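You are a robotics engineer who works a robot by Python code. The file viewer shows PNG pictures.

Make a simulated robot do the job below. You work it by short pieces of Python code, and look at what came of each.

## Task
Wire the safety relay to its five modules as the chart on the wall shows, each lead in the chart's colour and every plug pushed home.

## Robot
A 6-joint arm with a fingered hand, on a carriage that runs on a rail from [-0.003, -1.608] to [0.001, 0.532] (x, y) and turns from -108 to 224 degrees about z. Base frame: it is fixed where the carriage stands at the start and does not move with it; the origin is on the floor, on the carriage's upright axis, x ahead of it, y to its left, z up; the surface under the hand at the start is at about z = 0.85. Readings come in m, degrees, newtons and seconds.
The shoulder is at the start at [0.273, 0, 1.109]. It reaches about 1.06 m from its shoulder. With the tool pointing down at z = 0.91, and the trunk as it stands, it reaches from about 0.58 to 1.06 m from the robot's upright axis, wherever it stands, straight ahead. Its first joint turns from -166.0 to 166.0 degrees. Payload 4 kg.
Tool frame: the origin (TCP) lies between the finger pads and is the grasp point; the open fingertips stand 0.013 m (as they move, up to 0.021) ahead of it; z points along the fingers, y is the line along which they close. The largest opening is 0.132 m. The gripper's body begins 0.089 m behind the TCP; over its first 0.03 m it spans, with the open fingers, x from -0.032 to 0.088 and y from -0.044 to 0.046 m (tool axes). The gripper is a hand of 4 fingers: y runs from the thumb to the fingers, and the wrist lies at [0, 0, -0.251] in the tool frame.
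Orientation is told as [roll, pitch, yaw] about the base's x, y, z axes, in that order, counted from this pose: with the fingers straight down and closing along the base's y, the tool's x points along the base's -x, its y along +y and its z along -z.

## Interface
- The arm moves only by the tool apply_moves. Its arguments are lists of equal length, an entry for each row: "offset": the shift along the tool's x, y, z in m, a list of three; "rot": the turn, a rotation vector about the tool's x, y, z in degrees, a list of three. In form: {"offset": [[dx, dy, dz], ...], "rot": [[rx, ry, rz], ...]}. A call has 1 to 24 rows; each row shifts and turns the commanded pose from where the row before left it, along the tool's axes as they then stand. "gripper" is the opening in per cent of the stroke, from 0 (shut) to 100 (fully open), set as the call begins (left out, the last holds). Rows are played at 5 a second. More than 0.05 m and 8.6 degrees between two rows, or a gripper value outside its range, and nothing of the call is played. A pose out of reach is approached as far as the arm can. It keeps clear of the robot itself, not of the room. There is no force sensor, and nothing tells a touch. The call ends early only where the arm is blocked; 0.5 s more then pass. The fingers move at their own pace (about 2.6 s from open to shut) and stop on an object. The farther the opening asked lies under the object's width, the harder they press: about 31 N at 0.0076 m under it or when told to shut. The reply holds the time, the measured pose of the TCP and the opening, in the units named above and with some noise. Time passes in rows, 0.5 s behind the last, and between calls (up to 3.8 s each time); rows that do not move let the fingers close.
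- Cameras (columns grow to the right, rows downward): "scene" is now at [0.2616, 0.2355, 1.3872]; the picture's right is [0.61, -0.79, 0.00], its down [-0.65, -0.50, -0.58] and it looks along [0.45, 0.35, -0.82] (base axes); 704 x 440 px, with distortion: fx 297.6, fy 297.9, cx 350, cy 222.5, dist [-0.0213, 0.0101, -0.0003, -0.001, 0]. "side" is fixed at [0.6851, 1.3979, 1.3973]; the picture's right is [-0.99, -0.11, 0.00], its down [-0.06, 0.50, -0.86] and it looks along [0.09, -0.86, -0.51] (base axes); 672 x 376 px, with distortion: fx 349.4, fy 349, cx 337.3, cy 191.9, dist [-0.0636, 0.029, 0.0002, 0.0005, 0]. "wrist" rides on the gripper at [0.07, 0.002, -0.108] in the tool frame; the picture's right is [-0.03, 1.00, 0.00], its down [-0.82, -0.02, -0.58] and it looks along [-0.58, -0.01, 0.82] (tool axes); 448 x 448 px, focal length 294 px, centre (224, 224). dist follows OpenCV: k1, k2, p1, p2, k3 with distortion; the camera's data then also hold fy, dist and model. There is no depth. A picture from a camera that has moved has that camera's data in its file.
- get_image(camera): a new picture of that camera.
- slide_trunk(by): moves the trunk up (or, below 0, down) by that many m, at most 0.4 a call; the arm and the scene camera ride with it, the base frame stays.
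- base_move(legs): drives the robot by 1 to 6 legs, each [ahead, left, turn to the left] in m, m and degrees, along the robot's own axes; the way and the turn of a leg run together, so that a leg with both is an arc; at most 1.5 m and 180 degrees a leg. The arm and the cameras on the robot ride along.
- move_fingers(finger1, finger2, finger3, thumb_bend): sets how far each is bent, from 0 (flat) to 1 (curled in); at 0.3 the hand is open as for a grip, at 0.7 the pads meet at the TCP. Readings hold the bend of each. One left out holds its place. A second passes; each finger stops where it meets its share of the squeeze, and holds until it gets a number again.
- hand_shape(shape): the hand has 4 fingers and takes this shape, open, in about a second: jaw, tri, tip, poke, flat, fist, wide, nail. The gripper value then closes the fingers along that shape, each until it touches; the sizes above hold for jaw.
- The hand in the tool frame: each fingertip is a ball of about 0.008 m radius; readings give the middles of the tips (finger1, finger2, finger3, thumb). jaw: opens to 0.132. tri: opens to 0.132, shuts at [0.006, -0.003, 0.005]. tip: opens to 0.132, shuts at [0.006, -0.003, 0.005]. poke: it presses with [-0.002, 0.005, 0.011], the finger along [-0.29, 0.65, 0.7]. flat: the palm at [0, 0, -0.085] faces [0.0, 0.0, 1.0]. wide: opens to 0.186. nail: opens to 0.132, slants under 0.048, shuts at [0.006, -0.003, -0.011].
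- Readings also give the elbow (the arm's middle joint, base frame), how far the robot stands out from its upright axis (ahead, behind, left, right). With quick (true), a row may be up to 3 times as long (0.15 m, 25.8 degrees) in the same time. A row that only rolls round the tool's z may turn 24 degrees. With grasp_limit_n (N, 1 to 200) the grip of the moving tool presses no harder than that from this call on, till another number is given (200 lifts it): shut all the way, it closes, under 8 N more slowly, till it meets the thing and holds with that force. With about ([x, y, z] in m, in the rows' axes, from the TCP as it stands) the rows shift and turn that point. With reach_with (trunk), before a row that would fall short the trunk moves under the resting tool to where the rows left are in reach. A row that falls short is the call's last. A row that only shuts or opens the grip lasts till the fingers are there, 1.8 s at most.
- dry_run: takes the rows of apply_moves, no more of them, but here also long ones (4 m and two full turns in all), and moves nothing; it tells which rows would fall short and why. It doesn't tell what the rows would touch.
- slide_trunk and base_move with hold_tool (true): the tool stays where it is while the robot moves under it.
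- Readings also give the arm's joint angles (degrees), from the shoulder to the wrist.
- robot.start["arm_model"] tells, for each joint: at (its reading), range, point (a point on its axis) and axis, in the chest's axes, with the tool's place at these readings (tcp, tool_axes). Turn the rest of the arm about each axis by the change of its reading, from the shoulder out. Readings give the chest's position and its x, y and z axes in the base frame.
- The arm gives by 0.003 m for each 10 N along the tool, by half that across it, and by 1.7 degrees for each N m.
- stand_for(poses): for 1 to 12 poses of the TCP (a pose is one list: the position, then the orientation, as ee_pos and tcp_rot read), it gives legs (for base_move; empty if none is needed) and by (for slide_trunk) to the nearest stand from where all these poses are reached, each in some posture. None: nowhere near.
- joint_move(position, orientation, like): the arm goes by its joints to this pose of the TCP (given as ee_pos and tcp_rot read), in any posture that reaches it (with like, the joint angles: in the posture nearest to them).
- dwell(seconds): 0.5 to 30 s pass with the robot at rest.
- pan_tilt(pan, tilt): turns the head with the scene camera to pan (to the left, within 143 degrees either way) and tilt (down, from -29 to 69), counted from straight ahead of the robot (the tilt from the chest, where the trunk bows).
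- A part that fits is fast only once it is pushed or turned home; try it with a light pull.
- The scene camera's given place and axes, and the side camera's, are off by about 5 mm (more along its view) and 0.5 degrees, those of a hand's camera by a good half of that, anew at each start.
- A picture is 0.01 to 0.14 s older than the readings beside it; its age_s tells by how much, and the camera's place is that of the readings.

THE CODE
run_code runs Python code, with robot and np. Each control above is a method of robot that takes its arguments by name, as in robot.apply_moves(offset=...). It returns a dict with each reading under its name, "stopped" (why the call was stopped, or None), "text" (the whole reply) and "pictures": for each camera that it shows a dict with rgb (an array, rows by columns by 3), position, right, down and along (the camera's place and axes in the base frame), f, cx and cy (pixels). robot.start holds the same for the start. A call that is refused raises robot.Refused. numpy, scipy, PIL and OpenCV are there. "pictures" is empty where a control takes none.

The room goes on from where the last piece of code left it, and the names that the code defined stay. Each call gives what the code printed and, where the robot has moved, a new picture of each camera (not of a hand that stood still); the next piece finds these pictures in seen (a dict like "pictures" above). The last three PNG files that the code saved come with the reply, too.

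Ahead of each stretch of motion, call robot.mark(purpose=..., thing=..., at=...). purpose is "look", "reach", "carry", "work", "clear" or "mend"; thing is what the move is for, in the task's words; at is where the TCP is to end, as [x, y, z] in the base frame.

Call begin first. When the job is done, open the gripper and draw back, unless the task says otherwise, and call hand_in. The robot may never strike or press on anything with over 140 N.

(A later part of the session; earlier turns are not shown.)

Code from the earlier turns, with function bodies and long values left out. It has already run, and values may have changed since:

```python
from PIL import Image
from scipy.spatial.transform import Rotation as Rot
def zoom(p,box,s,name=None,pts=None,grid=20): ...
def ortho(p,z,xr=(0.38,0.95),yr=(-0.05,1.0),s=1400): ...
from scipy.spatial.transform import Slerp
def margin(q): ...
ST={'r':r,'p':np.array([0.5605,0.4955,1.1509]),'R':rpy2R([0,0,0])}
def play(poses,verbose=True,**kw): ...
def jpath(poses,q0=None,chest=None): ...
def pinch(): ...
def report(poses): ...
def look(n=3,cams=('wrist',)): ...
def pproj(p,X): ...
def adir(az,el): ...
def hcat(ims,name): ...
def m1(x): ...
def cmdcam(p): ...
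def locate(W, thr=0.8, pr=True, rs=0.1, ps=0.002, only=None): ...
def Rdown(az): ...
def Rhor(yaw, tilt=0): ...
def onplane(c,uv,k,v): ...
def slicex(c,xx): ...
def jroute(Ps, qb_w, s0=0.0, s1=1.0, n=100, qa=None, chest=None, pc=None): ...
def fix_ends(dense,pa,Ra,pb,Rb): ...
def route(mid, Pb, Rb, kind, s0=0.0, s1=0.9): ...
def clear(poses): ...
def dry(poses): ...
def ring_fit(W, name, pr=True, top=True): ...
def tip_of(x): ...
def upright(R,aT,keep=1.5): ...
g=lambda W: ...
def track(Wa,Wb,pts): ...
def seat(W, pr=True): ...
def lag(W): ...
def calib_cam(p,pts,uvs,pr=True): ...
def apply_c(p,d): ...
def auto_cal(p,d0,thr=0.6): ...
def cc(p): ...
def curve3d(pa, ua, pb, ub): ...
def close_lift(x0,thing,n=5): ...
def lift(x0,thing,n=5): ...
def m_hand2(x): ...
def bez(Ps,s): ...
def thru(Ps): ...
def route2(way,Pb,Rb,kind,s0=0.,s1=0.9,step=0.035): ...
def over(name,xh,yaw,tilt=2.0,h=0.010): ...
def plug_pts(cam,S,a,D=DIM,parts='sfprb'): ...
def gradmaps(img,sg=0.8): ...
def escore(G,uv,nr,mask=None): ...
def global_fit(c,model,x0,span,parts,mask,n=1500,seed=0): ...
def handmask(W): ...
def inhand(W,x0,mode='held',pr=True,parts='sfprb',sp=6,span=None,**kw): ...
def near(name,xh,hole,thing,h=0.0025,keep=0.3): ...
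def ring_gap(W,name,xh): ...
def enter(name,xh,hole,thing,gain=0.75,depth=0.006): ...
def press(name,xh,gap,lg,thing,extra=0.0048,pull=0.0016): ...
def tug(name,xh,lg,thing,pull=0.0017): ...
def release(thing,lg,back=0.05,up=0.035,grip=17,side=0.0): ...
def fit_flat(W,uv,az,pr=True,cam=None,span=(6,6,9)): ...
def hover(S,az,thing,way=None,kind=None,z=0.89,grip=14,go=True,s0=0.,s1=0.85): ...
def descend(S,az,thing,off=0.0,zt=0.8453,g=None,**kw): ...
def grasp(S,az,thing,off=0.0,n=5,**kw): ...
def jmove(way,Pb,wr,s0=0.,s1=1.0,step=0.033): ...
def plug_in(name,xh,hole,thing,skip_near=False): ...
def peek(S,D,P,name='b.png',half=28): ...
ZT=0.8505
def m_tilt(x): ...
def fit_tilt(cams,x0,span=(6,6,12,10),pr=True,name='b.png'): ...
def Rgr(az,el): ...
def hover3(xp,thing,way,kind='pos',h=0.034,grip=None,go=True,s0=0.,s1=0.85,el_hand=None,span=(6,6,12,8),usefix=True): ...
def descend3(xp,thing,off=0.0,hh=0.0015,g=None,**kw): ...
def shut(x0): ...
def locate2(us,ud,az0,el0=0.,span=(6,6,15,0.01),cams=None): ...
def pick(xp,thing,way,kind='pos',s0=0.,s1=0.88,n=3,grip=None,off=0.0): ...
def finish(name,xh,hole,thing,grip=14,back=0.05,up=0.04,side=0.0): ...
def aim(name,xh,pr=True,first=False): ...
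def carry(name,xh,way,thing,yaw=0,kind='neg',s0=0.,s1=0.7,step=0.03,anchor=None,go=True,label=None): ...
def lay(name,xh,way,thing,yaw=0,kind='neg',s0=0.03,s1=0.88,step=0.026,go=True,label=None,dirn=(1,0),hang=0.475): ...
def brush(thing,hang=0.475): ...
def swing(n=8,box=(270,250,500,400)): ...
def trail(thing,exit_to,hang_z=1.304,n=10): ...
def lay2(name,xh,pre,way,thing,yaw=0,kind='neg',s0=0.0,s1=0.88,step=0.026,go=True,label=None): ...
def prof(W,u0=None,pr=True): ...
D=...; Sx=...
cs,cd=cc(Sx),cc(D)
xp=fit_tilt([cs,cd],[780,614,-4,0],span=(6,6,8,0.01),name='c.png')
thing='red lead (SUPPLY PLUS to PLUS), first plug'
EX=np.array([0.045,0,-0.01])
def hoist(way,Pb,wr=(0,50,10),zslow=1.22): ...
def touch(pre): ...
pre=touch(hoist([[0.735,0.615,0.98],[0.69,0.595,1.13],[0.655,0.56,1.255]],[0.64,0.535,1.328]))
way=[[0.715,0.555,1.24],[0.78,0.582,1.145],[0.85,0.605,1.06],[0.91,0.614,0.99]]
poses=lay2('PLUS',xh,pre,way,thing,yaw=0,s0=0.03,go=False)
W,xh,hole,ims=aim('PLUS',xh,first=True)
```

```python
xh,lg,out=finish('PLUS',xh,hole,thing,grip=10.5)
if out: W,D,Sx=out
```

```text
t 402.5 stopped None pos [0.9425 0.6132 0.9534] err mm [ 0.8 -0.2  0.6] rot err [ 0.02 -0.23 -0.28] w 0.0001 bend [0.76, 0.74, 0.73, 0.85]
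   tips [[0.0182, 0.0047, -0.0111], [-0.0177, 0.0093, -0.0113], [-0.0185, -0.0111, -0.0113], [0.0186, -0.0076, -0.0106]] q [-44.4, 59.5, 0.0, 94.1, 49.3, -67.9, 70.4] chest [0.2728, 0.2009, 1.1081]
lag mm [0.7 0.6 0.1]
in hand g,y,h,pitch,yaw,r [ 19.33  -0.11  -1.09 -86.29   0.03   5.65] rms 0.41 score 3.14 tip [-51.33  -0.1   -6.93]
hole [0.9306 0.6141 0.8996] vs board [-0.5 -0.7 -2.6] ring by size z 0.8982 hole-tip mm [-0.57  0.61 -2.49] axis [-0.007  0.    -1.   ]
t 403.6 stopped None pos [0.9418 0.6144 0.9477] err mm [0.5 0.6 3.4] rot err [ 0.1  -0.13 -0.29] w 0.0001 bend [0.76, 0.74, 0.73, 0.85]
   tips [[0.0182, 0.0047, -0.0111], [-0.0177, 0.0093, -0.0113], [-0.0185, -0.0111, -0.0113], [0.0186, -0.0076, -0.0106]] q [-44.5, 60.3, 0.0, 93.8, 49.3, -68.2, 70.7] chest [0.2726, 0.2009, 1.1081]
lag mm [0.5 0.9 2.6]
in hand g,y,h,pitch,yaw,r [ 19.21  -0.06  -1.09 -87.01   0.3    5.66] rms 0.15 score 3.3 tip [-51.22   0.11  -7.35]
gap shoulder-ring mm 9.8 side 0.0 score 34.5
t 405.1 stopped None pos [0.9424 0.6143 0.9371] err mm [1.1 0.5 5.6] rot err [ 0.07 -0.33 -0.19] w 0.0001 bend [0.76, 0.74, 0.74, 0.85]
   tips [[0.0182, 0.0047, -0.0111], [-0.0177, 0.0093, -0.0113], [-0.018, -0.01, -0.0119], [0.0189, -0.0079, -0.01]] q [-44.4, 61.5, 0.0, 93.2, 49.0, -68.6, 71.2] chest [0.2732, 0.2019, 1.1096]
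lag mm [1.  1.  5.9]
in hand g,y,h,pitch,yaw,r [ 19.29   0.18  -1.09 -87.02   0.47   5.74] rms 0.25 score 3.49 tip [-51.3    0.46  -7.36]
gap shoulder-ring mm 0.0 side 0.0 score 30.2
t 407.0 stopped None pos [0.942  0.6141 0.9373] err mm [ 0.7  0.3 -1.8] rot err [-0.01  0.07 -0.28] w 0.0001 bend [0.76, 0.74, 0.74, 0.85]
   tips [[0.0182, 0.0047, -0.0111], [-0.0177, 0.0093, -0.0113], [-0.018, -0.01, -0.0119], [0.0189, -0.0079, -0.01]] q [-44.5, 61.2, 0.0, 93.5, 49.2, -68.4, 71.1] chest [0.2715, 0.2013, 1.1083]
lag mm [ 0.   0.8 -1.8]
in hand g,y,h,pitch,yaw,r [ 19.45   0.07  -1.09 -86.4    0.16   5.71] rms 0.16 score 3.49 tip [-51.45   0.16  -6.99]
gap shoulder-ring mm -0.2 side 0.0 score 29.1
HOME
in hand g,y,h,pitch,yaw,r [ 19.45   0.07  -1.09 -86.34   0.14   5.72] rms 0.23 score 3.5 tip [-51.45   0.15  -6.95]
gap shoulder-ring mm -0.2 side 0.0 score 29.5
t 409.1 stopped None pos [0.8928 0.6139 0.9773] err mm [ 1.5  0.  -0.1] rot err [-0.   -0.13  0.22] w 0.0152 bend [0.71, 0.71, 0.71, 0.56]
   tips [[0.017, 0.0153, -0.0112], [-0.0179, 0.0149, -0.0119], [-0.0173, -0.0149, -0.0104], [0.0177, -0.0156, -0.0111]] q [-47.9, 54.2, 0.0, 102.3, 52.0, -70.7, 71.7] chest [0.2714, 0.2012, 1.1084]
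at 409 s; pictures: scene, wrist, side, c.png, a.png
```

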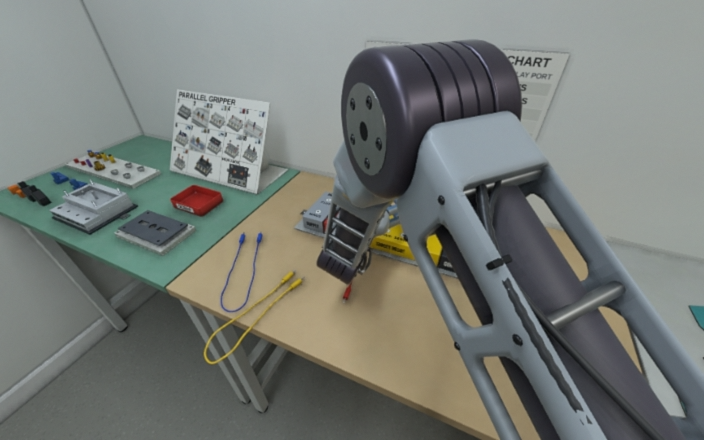

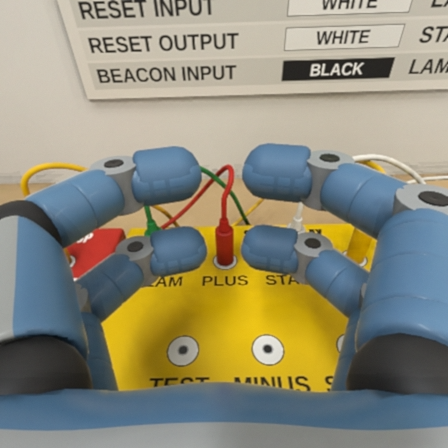

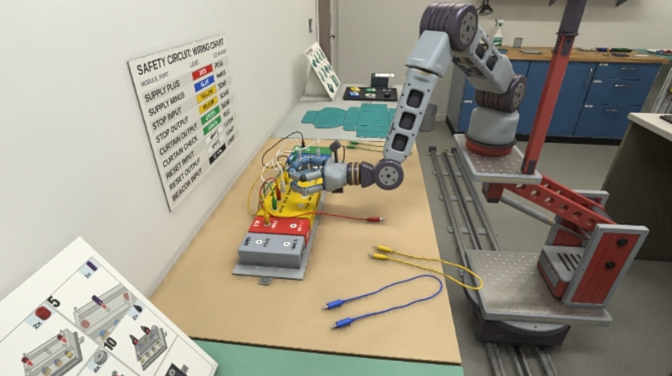

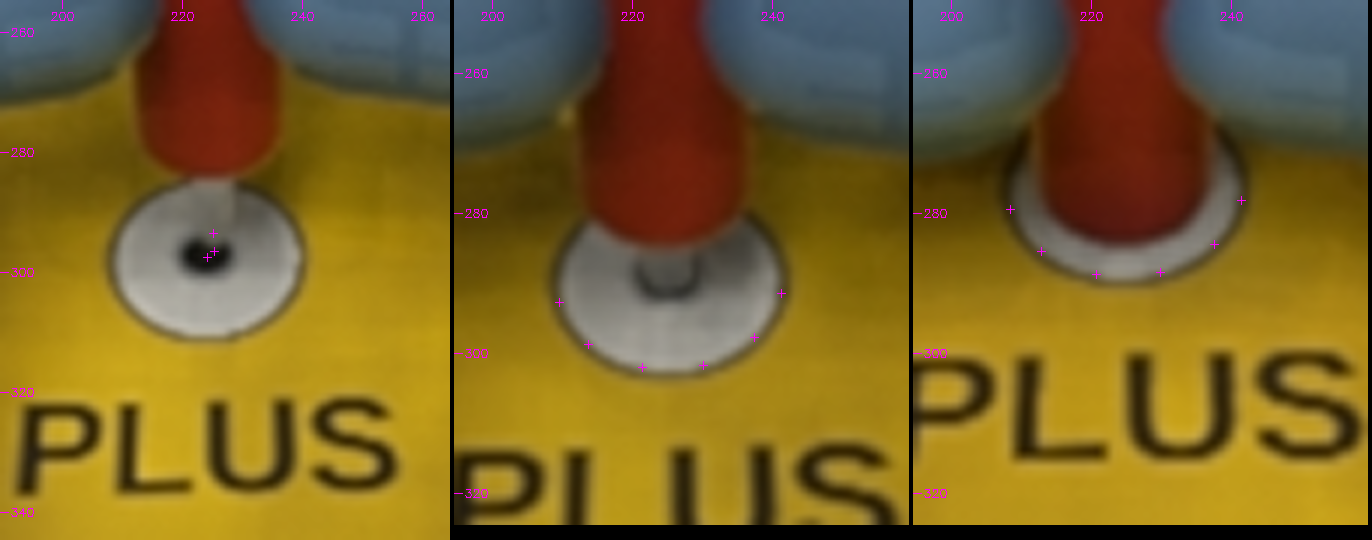

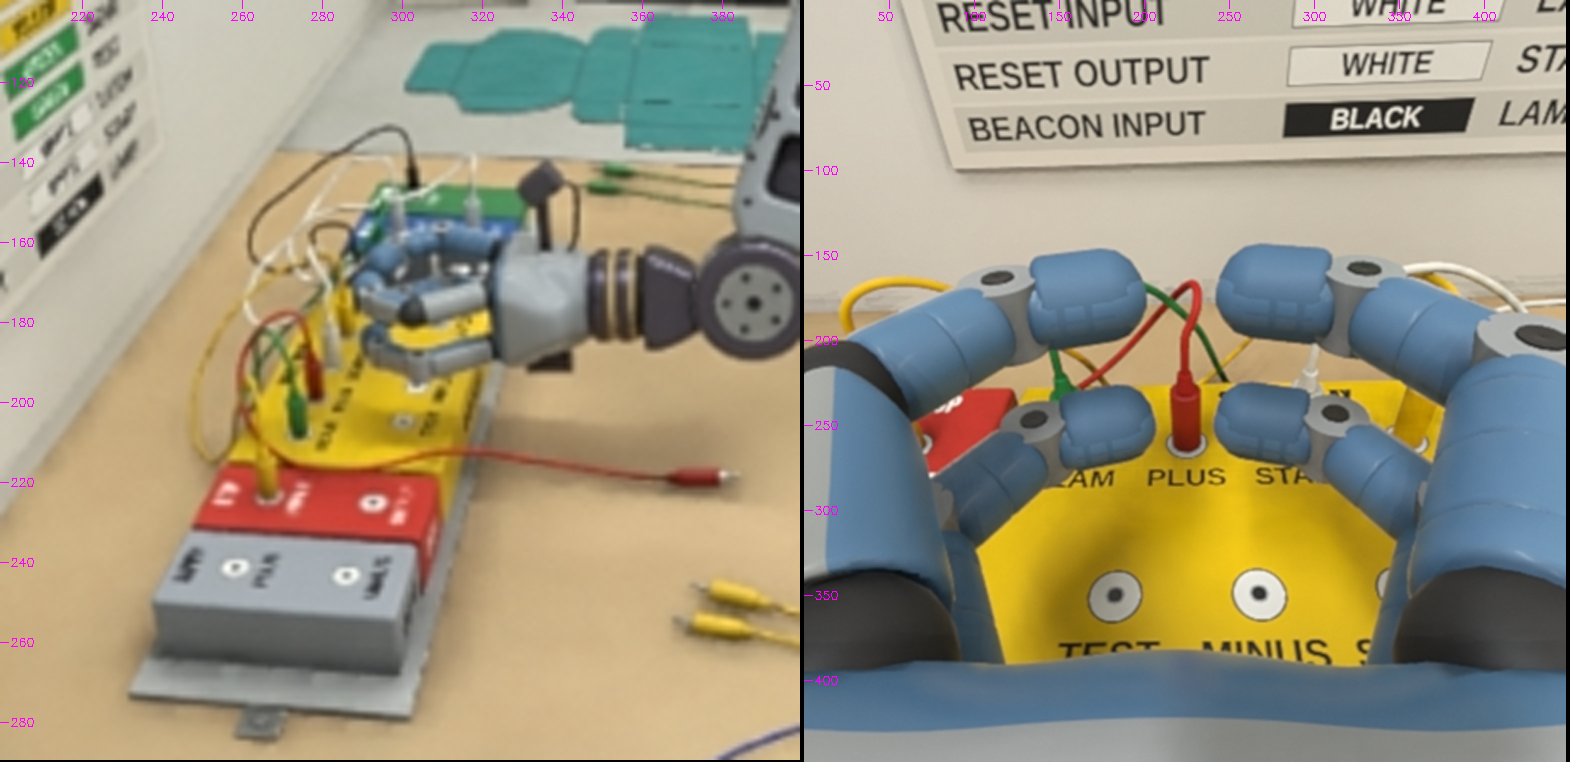

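```python
cs,cd=cc(Sx),cc(D)
xp=locate2((345,297),None,195); import shutil; shutil.copy('b.png','c.png')
thing='red lead (SUPPLY PLUS to PLUS), second plug'
W,xh,ok=pick(xp,thing,way=[[0.80,0.615,0.985],[0.715,0.62,0.955]],grip=14)
```

```text
plug x,y,az,el [657.57 615.86 188.56   0.  ] score 4.92
15 rows; max ik err 1e-05 min margin 30.2 min|j6| 3.8 max dq [ 1.  5.  0.  5.  5. 10.  5.] q end [-44.  43.   0.  96.  -0.  41. 126.]
  wrist x 0.628 0.707 z min 1.01 j1 min -48.0
  clearance mm [ 26  33  40  63 105 108 112 111 107  99  89  77  66  46  35] x max 0.887
t 412.5 stopped None pos [0.6962 0.6231 0.8826] err mm [0.6 1.5 0.6] rot err [-0.28 -0.14 -0.06] w 0.018 bend [0.7, 0.7, 0.7, 0.54]
   tips [[0.0177, 0.0177, -0.0108], [-0.0178, 0.0176, -0.0114], [-0.0177, -0.0168, -0.0116], [0.0174, -0.0167, -0.0108]] q [-44.7, 43.4, 0.0, 95.5, -0.3, 41.2, 126.8] chest [0.2714, 0.2013, 1.1085]
flat [654.7  614.42 187.7 ] rms 0.27 score 4.6
t 413.9 stopped None pos [0.6949 0.6193 0.847 ] err mm [ 2.  -0.3  1.7] rot err [-0.11  0.09  0.  ] w 0.0179 bend [0.7, 0.7, 0.7, 0.54]
   tips [[0.0177, 0.0177, -0.0108], [-0.0178, 0.0176, -0.0114], [-0.0177, -0.0168, -0.0116], [0.0174, -0.0167, -0.0108]] q [-44.6, 46.4, 0.0, 96.3, -0.2, 37.4, 127.3] chest [0.2713, 0.2012, 1.1085]
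lag mm [2.  0.5 1.3]
in hand g,y,h,pitch,yaw,r [ 21.59  -1.62  -1.39 -89.74  -0.23   5.9 ] rms 0.25 score 4.5 tip [-53.59  -1.76  -9.23]
t 415.3 stopped None pos [0.6957 0.6194 0.8471] err mm [ 2.8 -0.2  1.8] rot err [-0.16 -0.32 -0.1 ] w 0.0035 bend [0.75, 0.72, 0.72, 0.62]
   tips [[0.0175, 0.007, -0.0101], [-0.0176, 0.0131, -0.0111], [-0.0179, -0.0136, -0.0108], [0.0179, -0.0087, -0.0106]] q [-44.6, 46.3, 0.0, 96.4, -0.4, 37.2, 127.5] chest [0.2713, 0.2011, 1.1085]
in hand g,y,h,pitch,yaw,r [ 21.71  -0.15  -1.39 -89.52  -0.34   5.81] rms 0.35 score 3.59 tip [-53.72  -0.37  -9.09]
front gap 26.7 [[0.0175, 0.007, -0.0101], [-0.0176, 0.0131, -0.0111], [-0.0179, -0.0136, -0.0108], [0.0179, -0.0087, -0.0106]]
t 416.5 stopped None pos [0.6929 0.6209 0.8692] err mm [ 0.   1.3 -0.1] rot err [-0.09 -0.11  0.  ] w 0.0029 bend [0.75, 0.73, 0.73, 0.85]
   tips [[0.018, 0.0066, -0.0109], [-0.0182, 0.0114, -0.011], [-0.0181, -0.0119, -0.0108], [0.0176, -0.0069, -0.0112]] q [-44.7, 44.1, 0.0, 96.5, -0.2, 39.4, 127.5] chest [0.2714, 0.2012, 1.1084]
in hand g,y,h,pitch,yaw,r [ 21.53  -0.14  -1.38 -88.75   0.21   5.78] rms 0.28 score 4.0 tip [-53.56  -0.01  -8.61]
front gap 23.3
held
at 417 s; pictures: scene, wrist, side, c.png, b.png, a.png
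```

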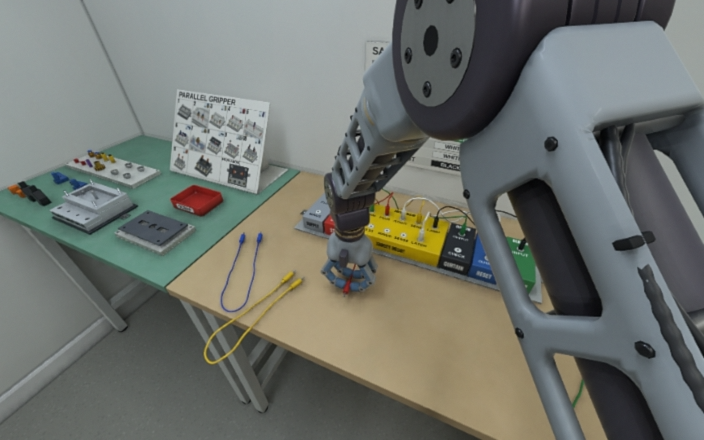

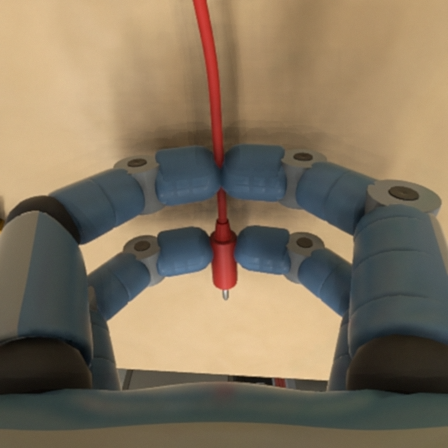

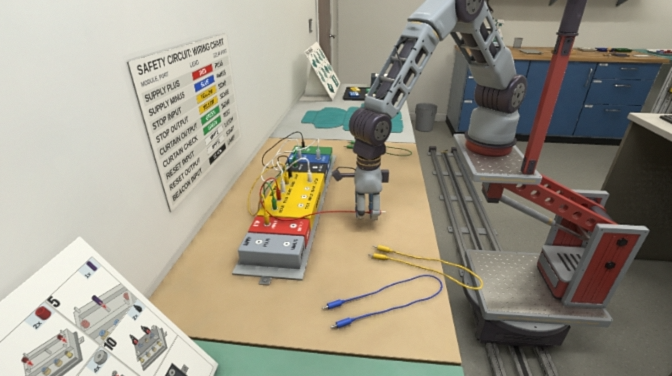

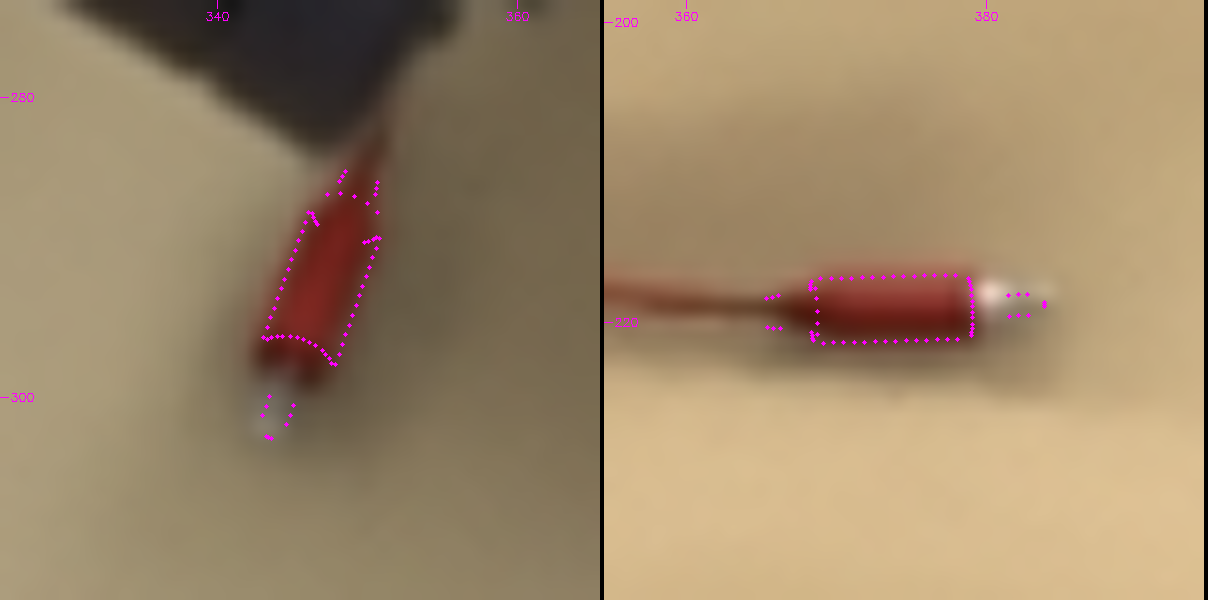

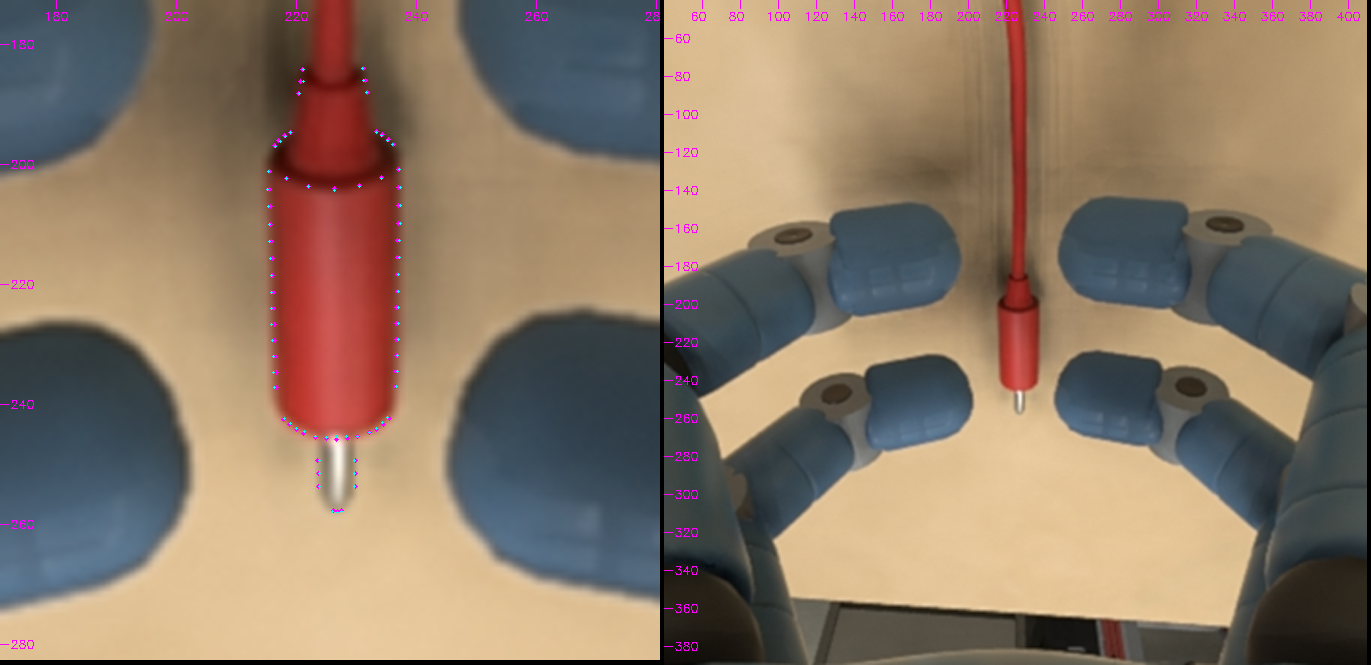

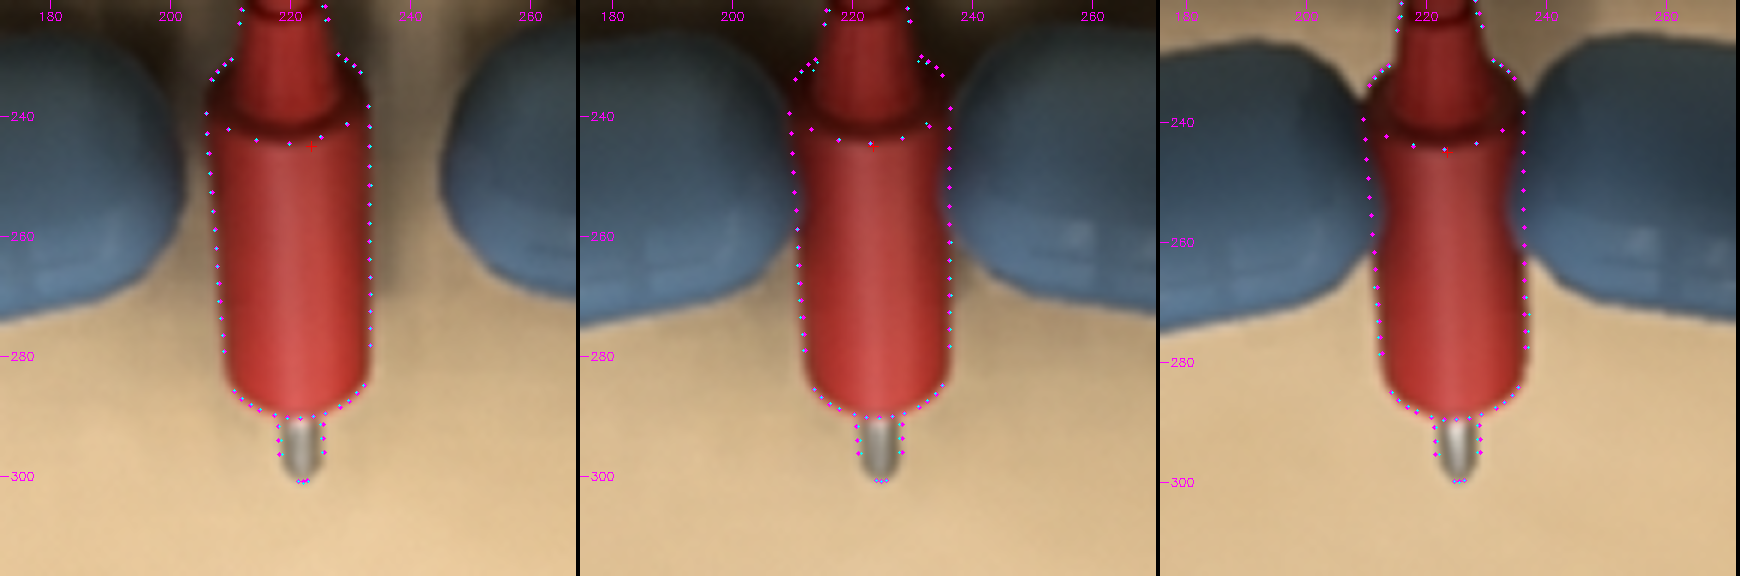

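```python
W,xh,hole=carry('sup_plus',xh,[[0.73,0.635,0.975],[0.84,0.665,1.10],[0.96,0.695,1.175],[1.025,0.755,1.145],[1.015,0.795,1.065],[0.977,0.80,0.99]],thing,yaw=5,anchor='PLUS',label='SUPPLY PLUS')
```

```text
28 rows; max ik err 1e-05 min margin 41.9 min|j6| 2.1 max dq [ 1.  7.  0. 10.  4.  5.  6.] q end [-54.  71.   0.  62.  62. -58.  49.]
  wrist x 0.686 0.789 z min 0.983 j1 min -54.0
  clearance mm [ 32  55  77  98 119 140 159 161 185 168 177 195 211 226 236 240 252 236 215 190 165 138 111  85  54  32  17  10] x max 1.039
span max 0.265
t 423.5 stopped None pos [0.9466 0.8021 0.9635] err mm [ 2.7  1.4 -0.5] rot err [ 0.11 -0.14 -0.11] w 0.0012 bend [0.77, 0.74, 0.74, 0.86]
   tips [[0.0173, 0.0044, -0.0122], [-0.0182, 0.011, -0.0125], [-0.0179, -0.0116, -0.0117], [0.0179, -0.0051, -0.0125]] q [-53.6, 71.3, 0.0, 61.3, 62.7, -57.9, 48.9] chest [0.2714, 0.2012, 1.1084]
lag mm [ 2.3  2.1 -0.6]
in hand g,y,h,pitch,yaw,r [ 21.56  -0.08  -1.39 -86.43   0.47   5.77] rms 0.43 score 3.29 tip [-53.58   0.21  -7.17]
hole [0.9304 0.7974 0.8996] vs board [-1.  -2.3 -2.6] ring by size z 0.8995 hole-tip mm [ -2.36  -1.99 -11.49] axis [-0.012 -0.013 -1.   ]
at 424 s; pictures: scene, wrist, side, a.png
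```

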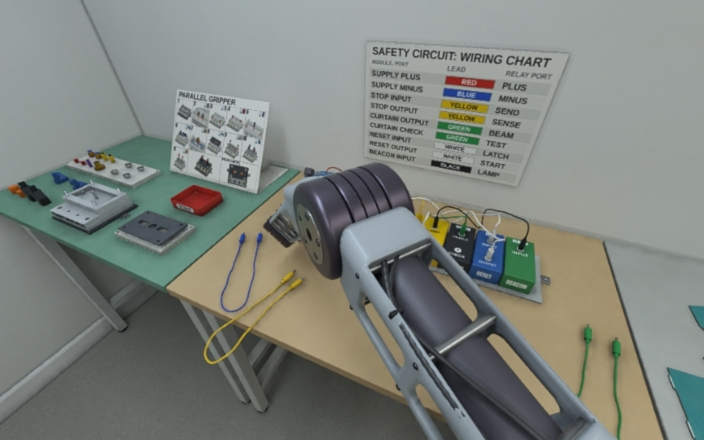

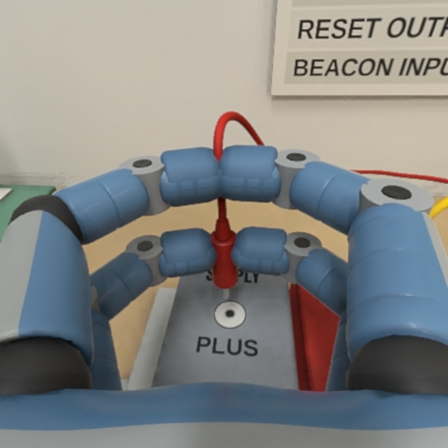

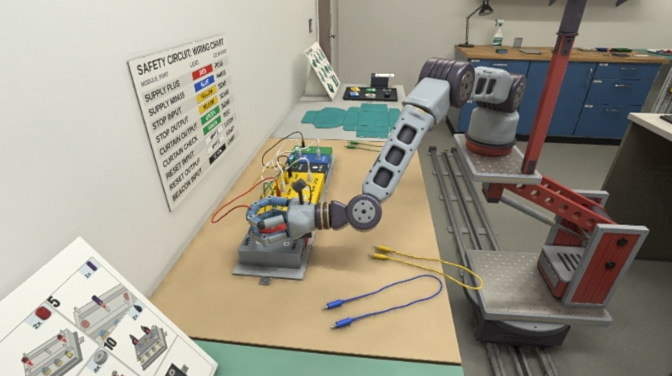

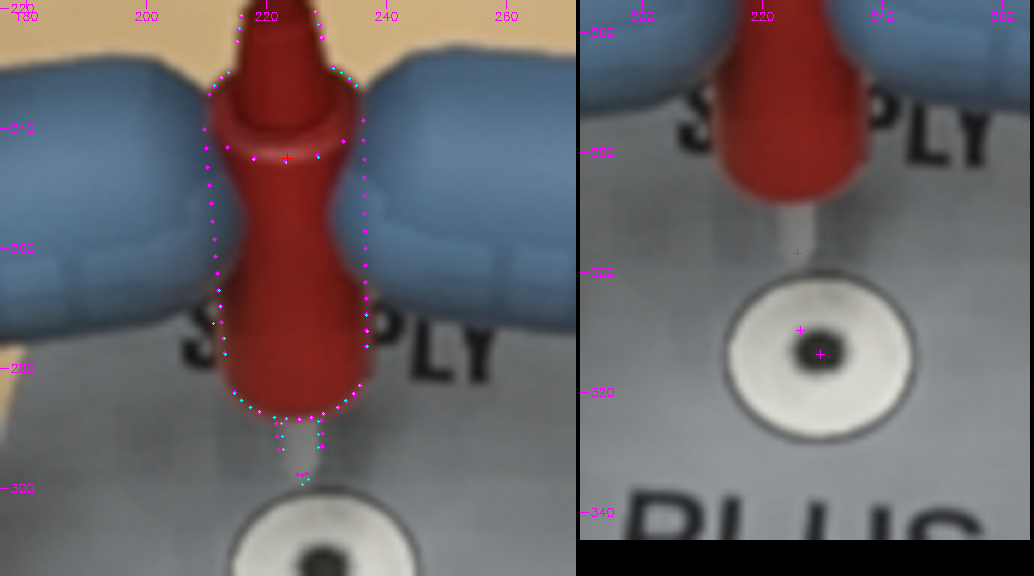

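```python
W=look(4); xh,im=inhand(W,[21.5,-0.1,-1.39,-88,0.4],span=[0.8,0.5,0,2,1,0],sp=3)
xh,lg,out=finish('sup_plus',xh,hole,thing)
if out: W,D,Sx=out
```

```text
in hand g,y,h,pitch,yaw,r [ 21.54  -0.07  -1.39 -86.44   0.5    5.78] rms 0.44 score 3.28 tip [-53.56   0.24  -7.18]
t 424.6 stopped None pos [0.942  0.7995 0.9562] err mm [0.8 1.4 1.1] rot err [ 0.05  0.2  -0.12] w 0.0012 bend [0.77, 0.74, 0.74, 0.86]
   tips [[0.0173, 0.0044, -0.0122], [-0.0182, 0.011, -0.0125], [-0.0179, -0.0116, -0.0117], [0.0179, -0.0051, -0.0125]] q [-53.7, 71.6, 0.0, 62.3, 61.8, -58.7, 51.0] chest [0.2714, 0.2012, 1.1085]
lag mm [1.3 1.8 0.7]
in hand g,y,h,pitch,yaw,r [ 21.58  -0.09  -1.39 -86.83   0.38   5.77] rms 0.34 score 3.5 tip [-53.6    0.15  -7.42]
hole [0.9303 0.798  0.8996] vs board [-1.1 -1.7 -2.6] ring by size z 0.8986 hole-tip mm [ 0.15  0.57 -2.48] axis [-0.012  0.001 -1.   ]
t 425.9 stopped None pos [0.9428 0.8011 0.9491] err mm [1.5 2.6 2.5] rot err [ 0.12 -0.   -0.13] w 0.0012 bend [0.77, 0.74, 0.74, 0.87]
   tips [[0.0173, 0.0044, -0.0122], [-0.0182, 0.01, -0.0117], [-0.0179, -0.0116, -0.0117], [0.0179, -0.0051, -0.0125]] q [-53.7, 72.5, 0.0, 61.6, 61.6, -58.9, 51.3] chest [0.2713, 0.2012, 1.1085]
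lag mm [1.5 1.9 2. ]
in hand g,y,h,pitch,yaw,r [ 21.29  -0.11  -1.39 -86.64   0.25   5.76] rms 0.15 score 3.44 tip [-53.31   0.05  -7.32]
gap shoulder-ring mm 9.6 side 0.0 score 31.0
t 427.4 stopped None pos [0.9424 0.8002 0.9394] err mm [1.1 1.7 5.8] rot err [ 0.12 -0.1  -0.13] w 0.0 bend [0.77, 0.74, 0.74, 0.87]
   tips [[0.0175, 0.0032, -0.0119], [-0.0182, 0.01, -0.0117], [-0.0186, -0.0108, -0.0134], [0.018, -0.004, -0.0122]] q [-53.7, 73.7, 0.0, 60.8, 61.4, -59.2, 51.7] chest [0.2711, 0.201, 1.1085]
lag mm [1.5 1.8 5.3]
in hand g,y,h,pitch,yaw,r [ 21.32   0.08  -1.4  -86.7    0.12   5.86] rms 0.27 score 3.5 tip [-53.34   0.15  -7.36]
gap shoulder-ring mm -0.2 side 0.0 score 24.9
t 428.3 stopped None pos [0.9419 0.7999 0.9396] err mm [ 0.6  1.4 -1. ] rot err [ 0.02  0.11 -0.12] w 0.0 bend [0.77, 0.74, 0.74, 0.87]
   tips [[0.0175, 0.0032, -0.0119], [-0.0182, 0.01, -0.0117], [-0.0179, -0.011, -0.0126], [0.018, -0.004, -0.0122]] q [-53.7, 73.4, 0.0, 61.2, 61.4, -59.1, 51.7] chest [0.2715, 0.2013, 1.1084]
lag mm [ 0.6  1.2 -1.4]
in hand g,y,h,pitch,yaw,r [ 21.39  -0.07  -1.4  -85.89  -0.15   5.81] rms 0.2 score 3.51 tip [-53.4   -0.17  -6.86]
gap shoulder-ring mm -0.4 side 0.0 score 26.1
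HOME
in hand g,y,h,pitch,yaw,r [ 21.4   -0.07  -1.4  -85.85  -0.14   5.81] rms 0.18 score 3.51 tip [-53.4   -0.16  -6.84]
gap shoulder-ring mm -0.4 side 0.0 score 25.8
t 430.1 stopped None pos [0.8945 0.7945 0.98  ] err mm [3.  0.4 0.9] rot err [ 0.05  0.2  -0.12] w 0.0192 bend [0.7, 0.7, 0.7, 0.54]
   tips [[0.0179, 0.017, -0.0106], [-0.0185, 0.0177, -0.0096], [-0.0175, -0.017, -0.0113], [0.0178, -0.0178, -0.0116]] q [-56.7, 65.1, 0.0, 73.2, 62.3, -62.6, 54.4] chest [0.2714, 0.2012, 1.1084]
at 430 s; pictures: scene, wrist, side, c.png, a.png
```

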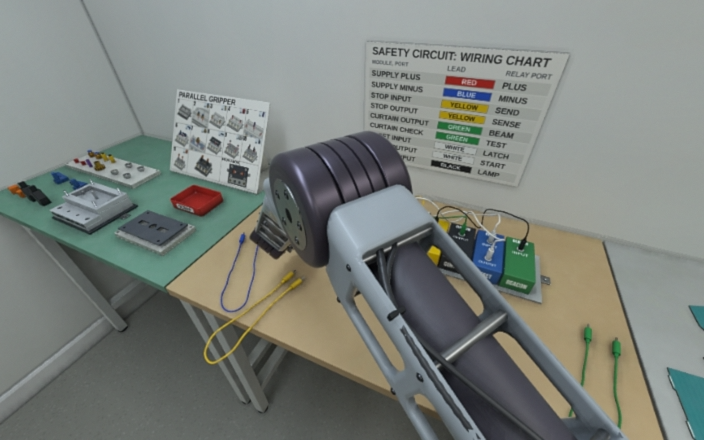

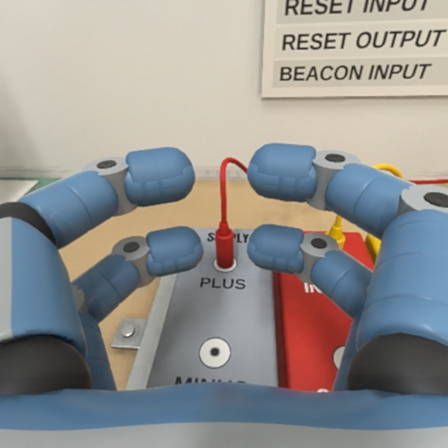

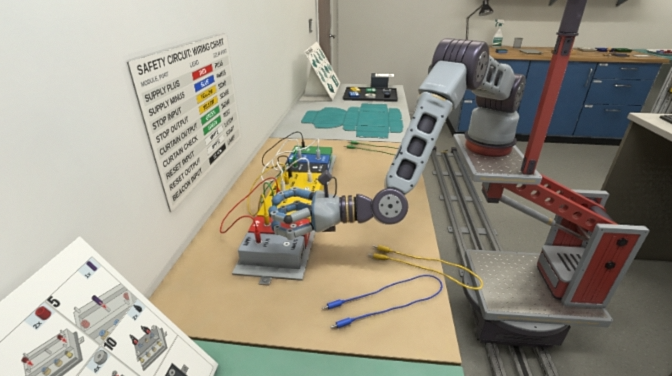

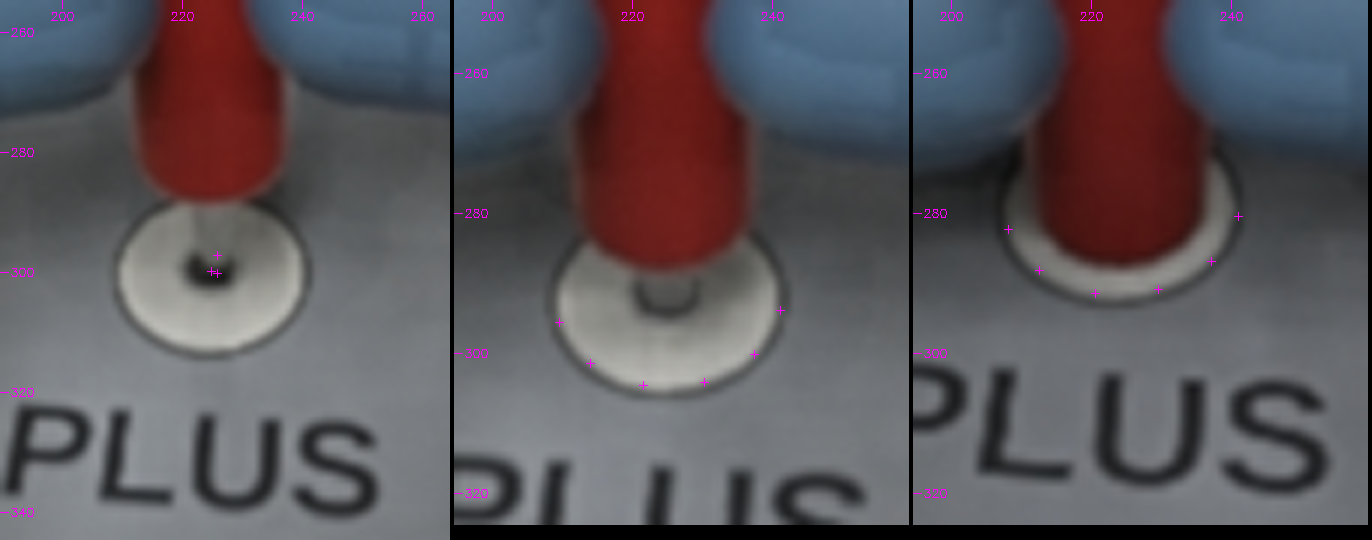

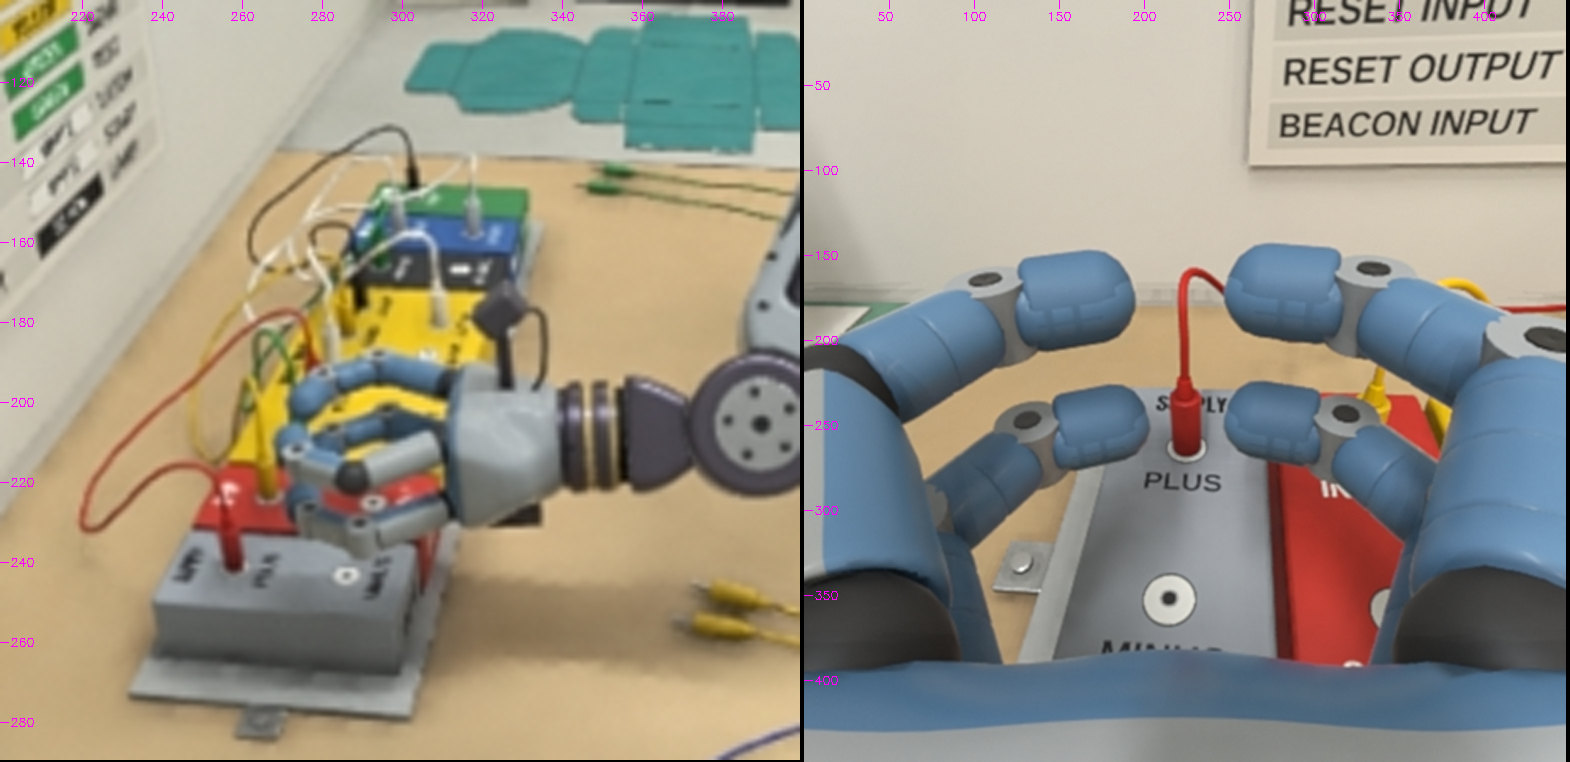

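```python
cs,cd=cc(Sx),cc(D)
xl=fit_tilt([cs,cd],[672,768,-8,0],span=(6,6,8,0.01),name='b.png')
xp=fit_tilt([cs,cd],[663,738,-12,0],span=(6,6,8,0.01),name='c.png')
Image.fromarray(ortho(cs,0.854,(0.42,0.80),(0.62,1.02),2600)).save('a.png')
```

```text
plug x,y,az,el [669.6  766.98 -12.14   0.  ] score 3.84
plug x,y,az,el [660.66 737.09 -17.07  -0.  ] score 3.84
at 430 s; pictures: b.png, c.png, a.png
```

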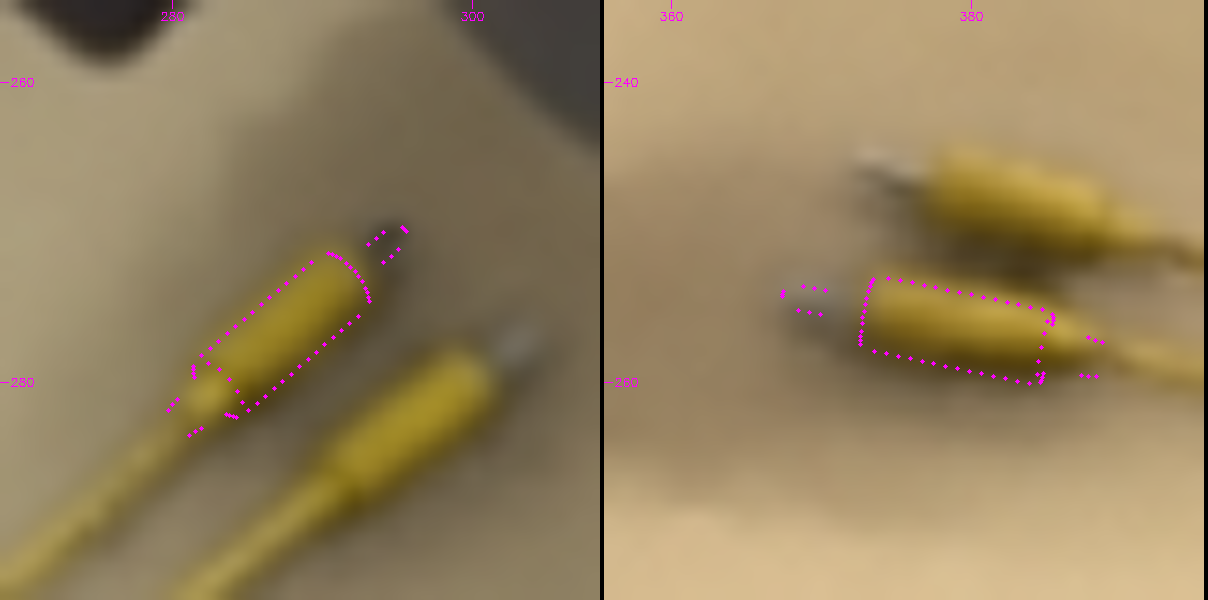

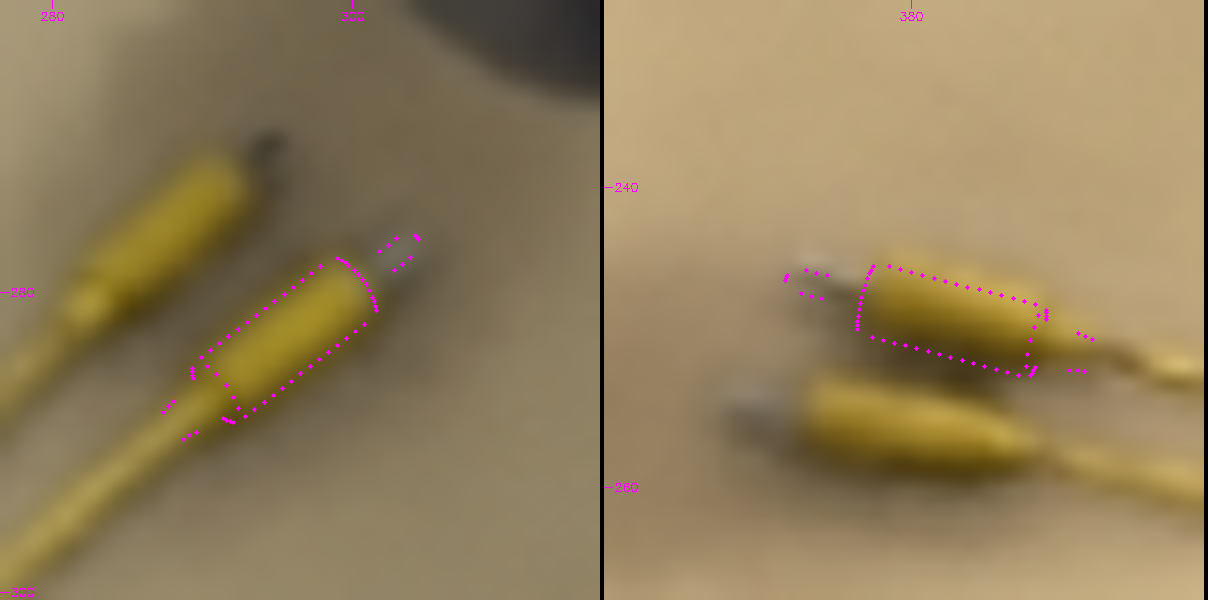

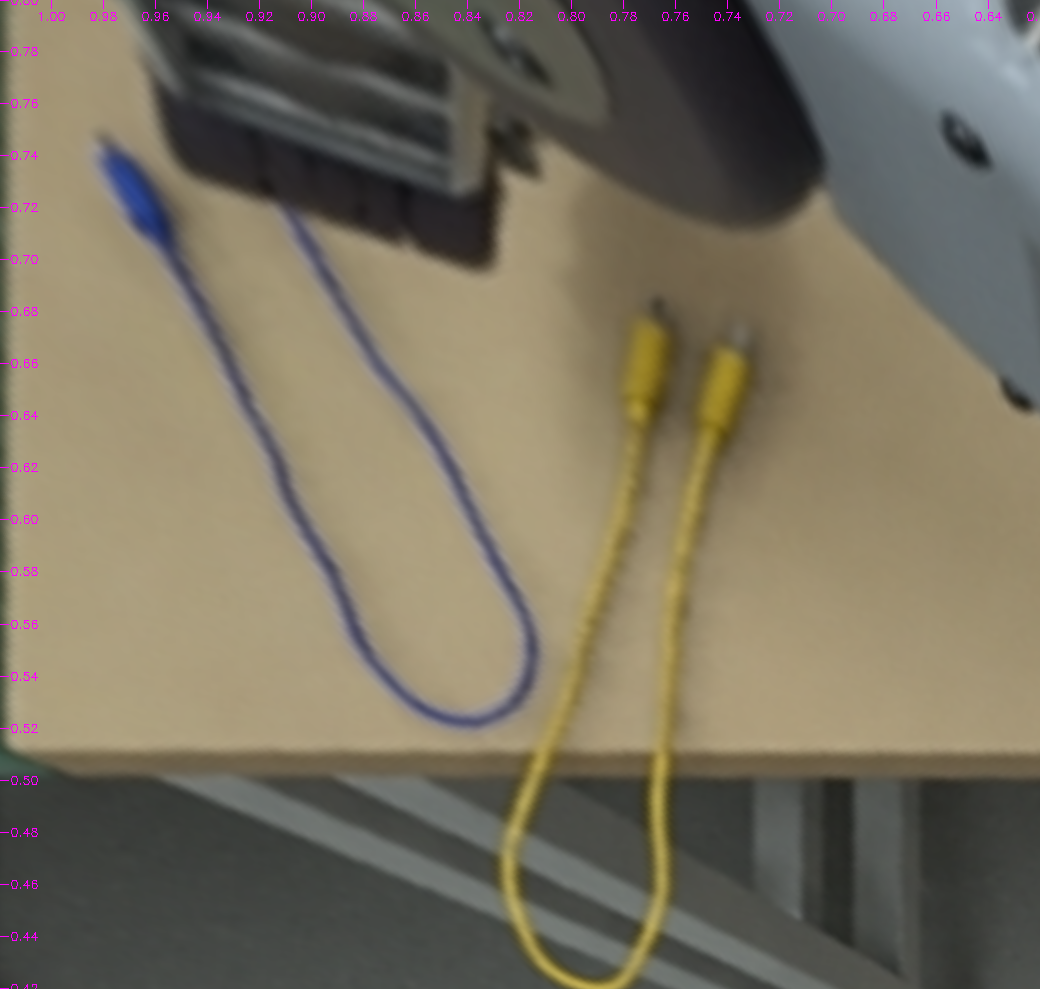

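```python
thing='yellow lead (STOP OUTPUT to SENSE), first plug'
Pg=np.array([0.617,0.7505,0.89]); Rb=Rdown(-12)
poses,sol=route2([[0.79,0.78,0.985],[0.665,0.757,0.955]],Pg,Rb,'pos',0,0.88); Q=report(poses); clear(poses); Q,E=jpath(poses); print(Q[::3].round(0))
if E.max()<1e-3 and min(margin(q) for q in Q)>3:
    robot.mark(purpose='reach', thing=thing+', by its cord', at=poses[-1][0].tolist()); play(poses,gripper=11.5)
    W=look(3); c=cmdcam(W); S0,a0,_=m_tilt(xp)
    print(pproj(c,np.array([S0,S0-0.028*a0])))
    zoom(W,(100,60,380,380),3,'a.png',pts=pproj(c,np.array([[0.617,0.7505,0.855],np.r_[Pg[:2]-0.036*adir(-12,0)[:2],0.853],S0])))
```

```text
24 rows; max ik err 1e-05 min margin 47.6 min|j6| 0.2 max dq [1. 4. 0. 5. 4. 6. 4.] q end [-59.  48.   0.  85.  -0.  47. -19.]
  wrist x 0.599 0.639 z min 1.005 j1 min -59.0
  clearance mm [ 27  31  35  40  45  76  98 111 112 113 113 113 112 111 109 105 101  95  89  82  75  66  45  35] x max 0.889
[[-57.  63.   0.  76.  61. -61.  53.]
 [-55.  53.   0.  89.  52. -45.  43.]
 [-53.  45.   0.  96.  43. -28.  32.]
 [-52.  40.   0.  99.  34. -11.  21.]
 [-52.  37.   0.  99.  25.   5.  10.]
 [-52.  38.   0.  95.  17.  21.  -0.]
 [-55.  41.   0.  90.   8.  36. -10.]
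 [-58.  47.   0.  82.  -0.  51. -20.]]
t 435.6 stopped None pos [0.6011 0.7567 0.8799] err mm [ 1.7  2.5 -2.1] rot err [ 0.02  0.1  -0.1 ] w 0.015 bend [0.71, 0.71, 0.71, 0.55]
   tips [[0.0181, 0.0165, -0.0107], [-0.0188, 0.0154, -0.0114], [-0.0173, -0.0151, -0.0116], [0.0184, -0.0156, -0.0102]] q [-59.1, 48.4, 0.0, 84.9, 0.1, 46.7, -18.6] chest [0.2714, 0.2013, 1.1084]
[[219.3303 266.8005]
 [221.8467 231.4124]]
at 436 s; pictures: scene, wrist, side, a.png
```

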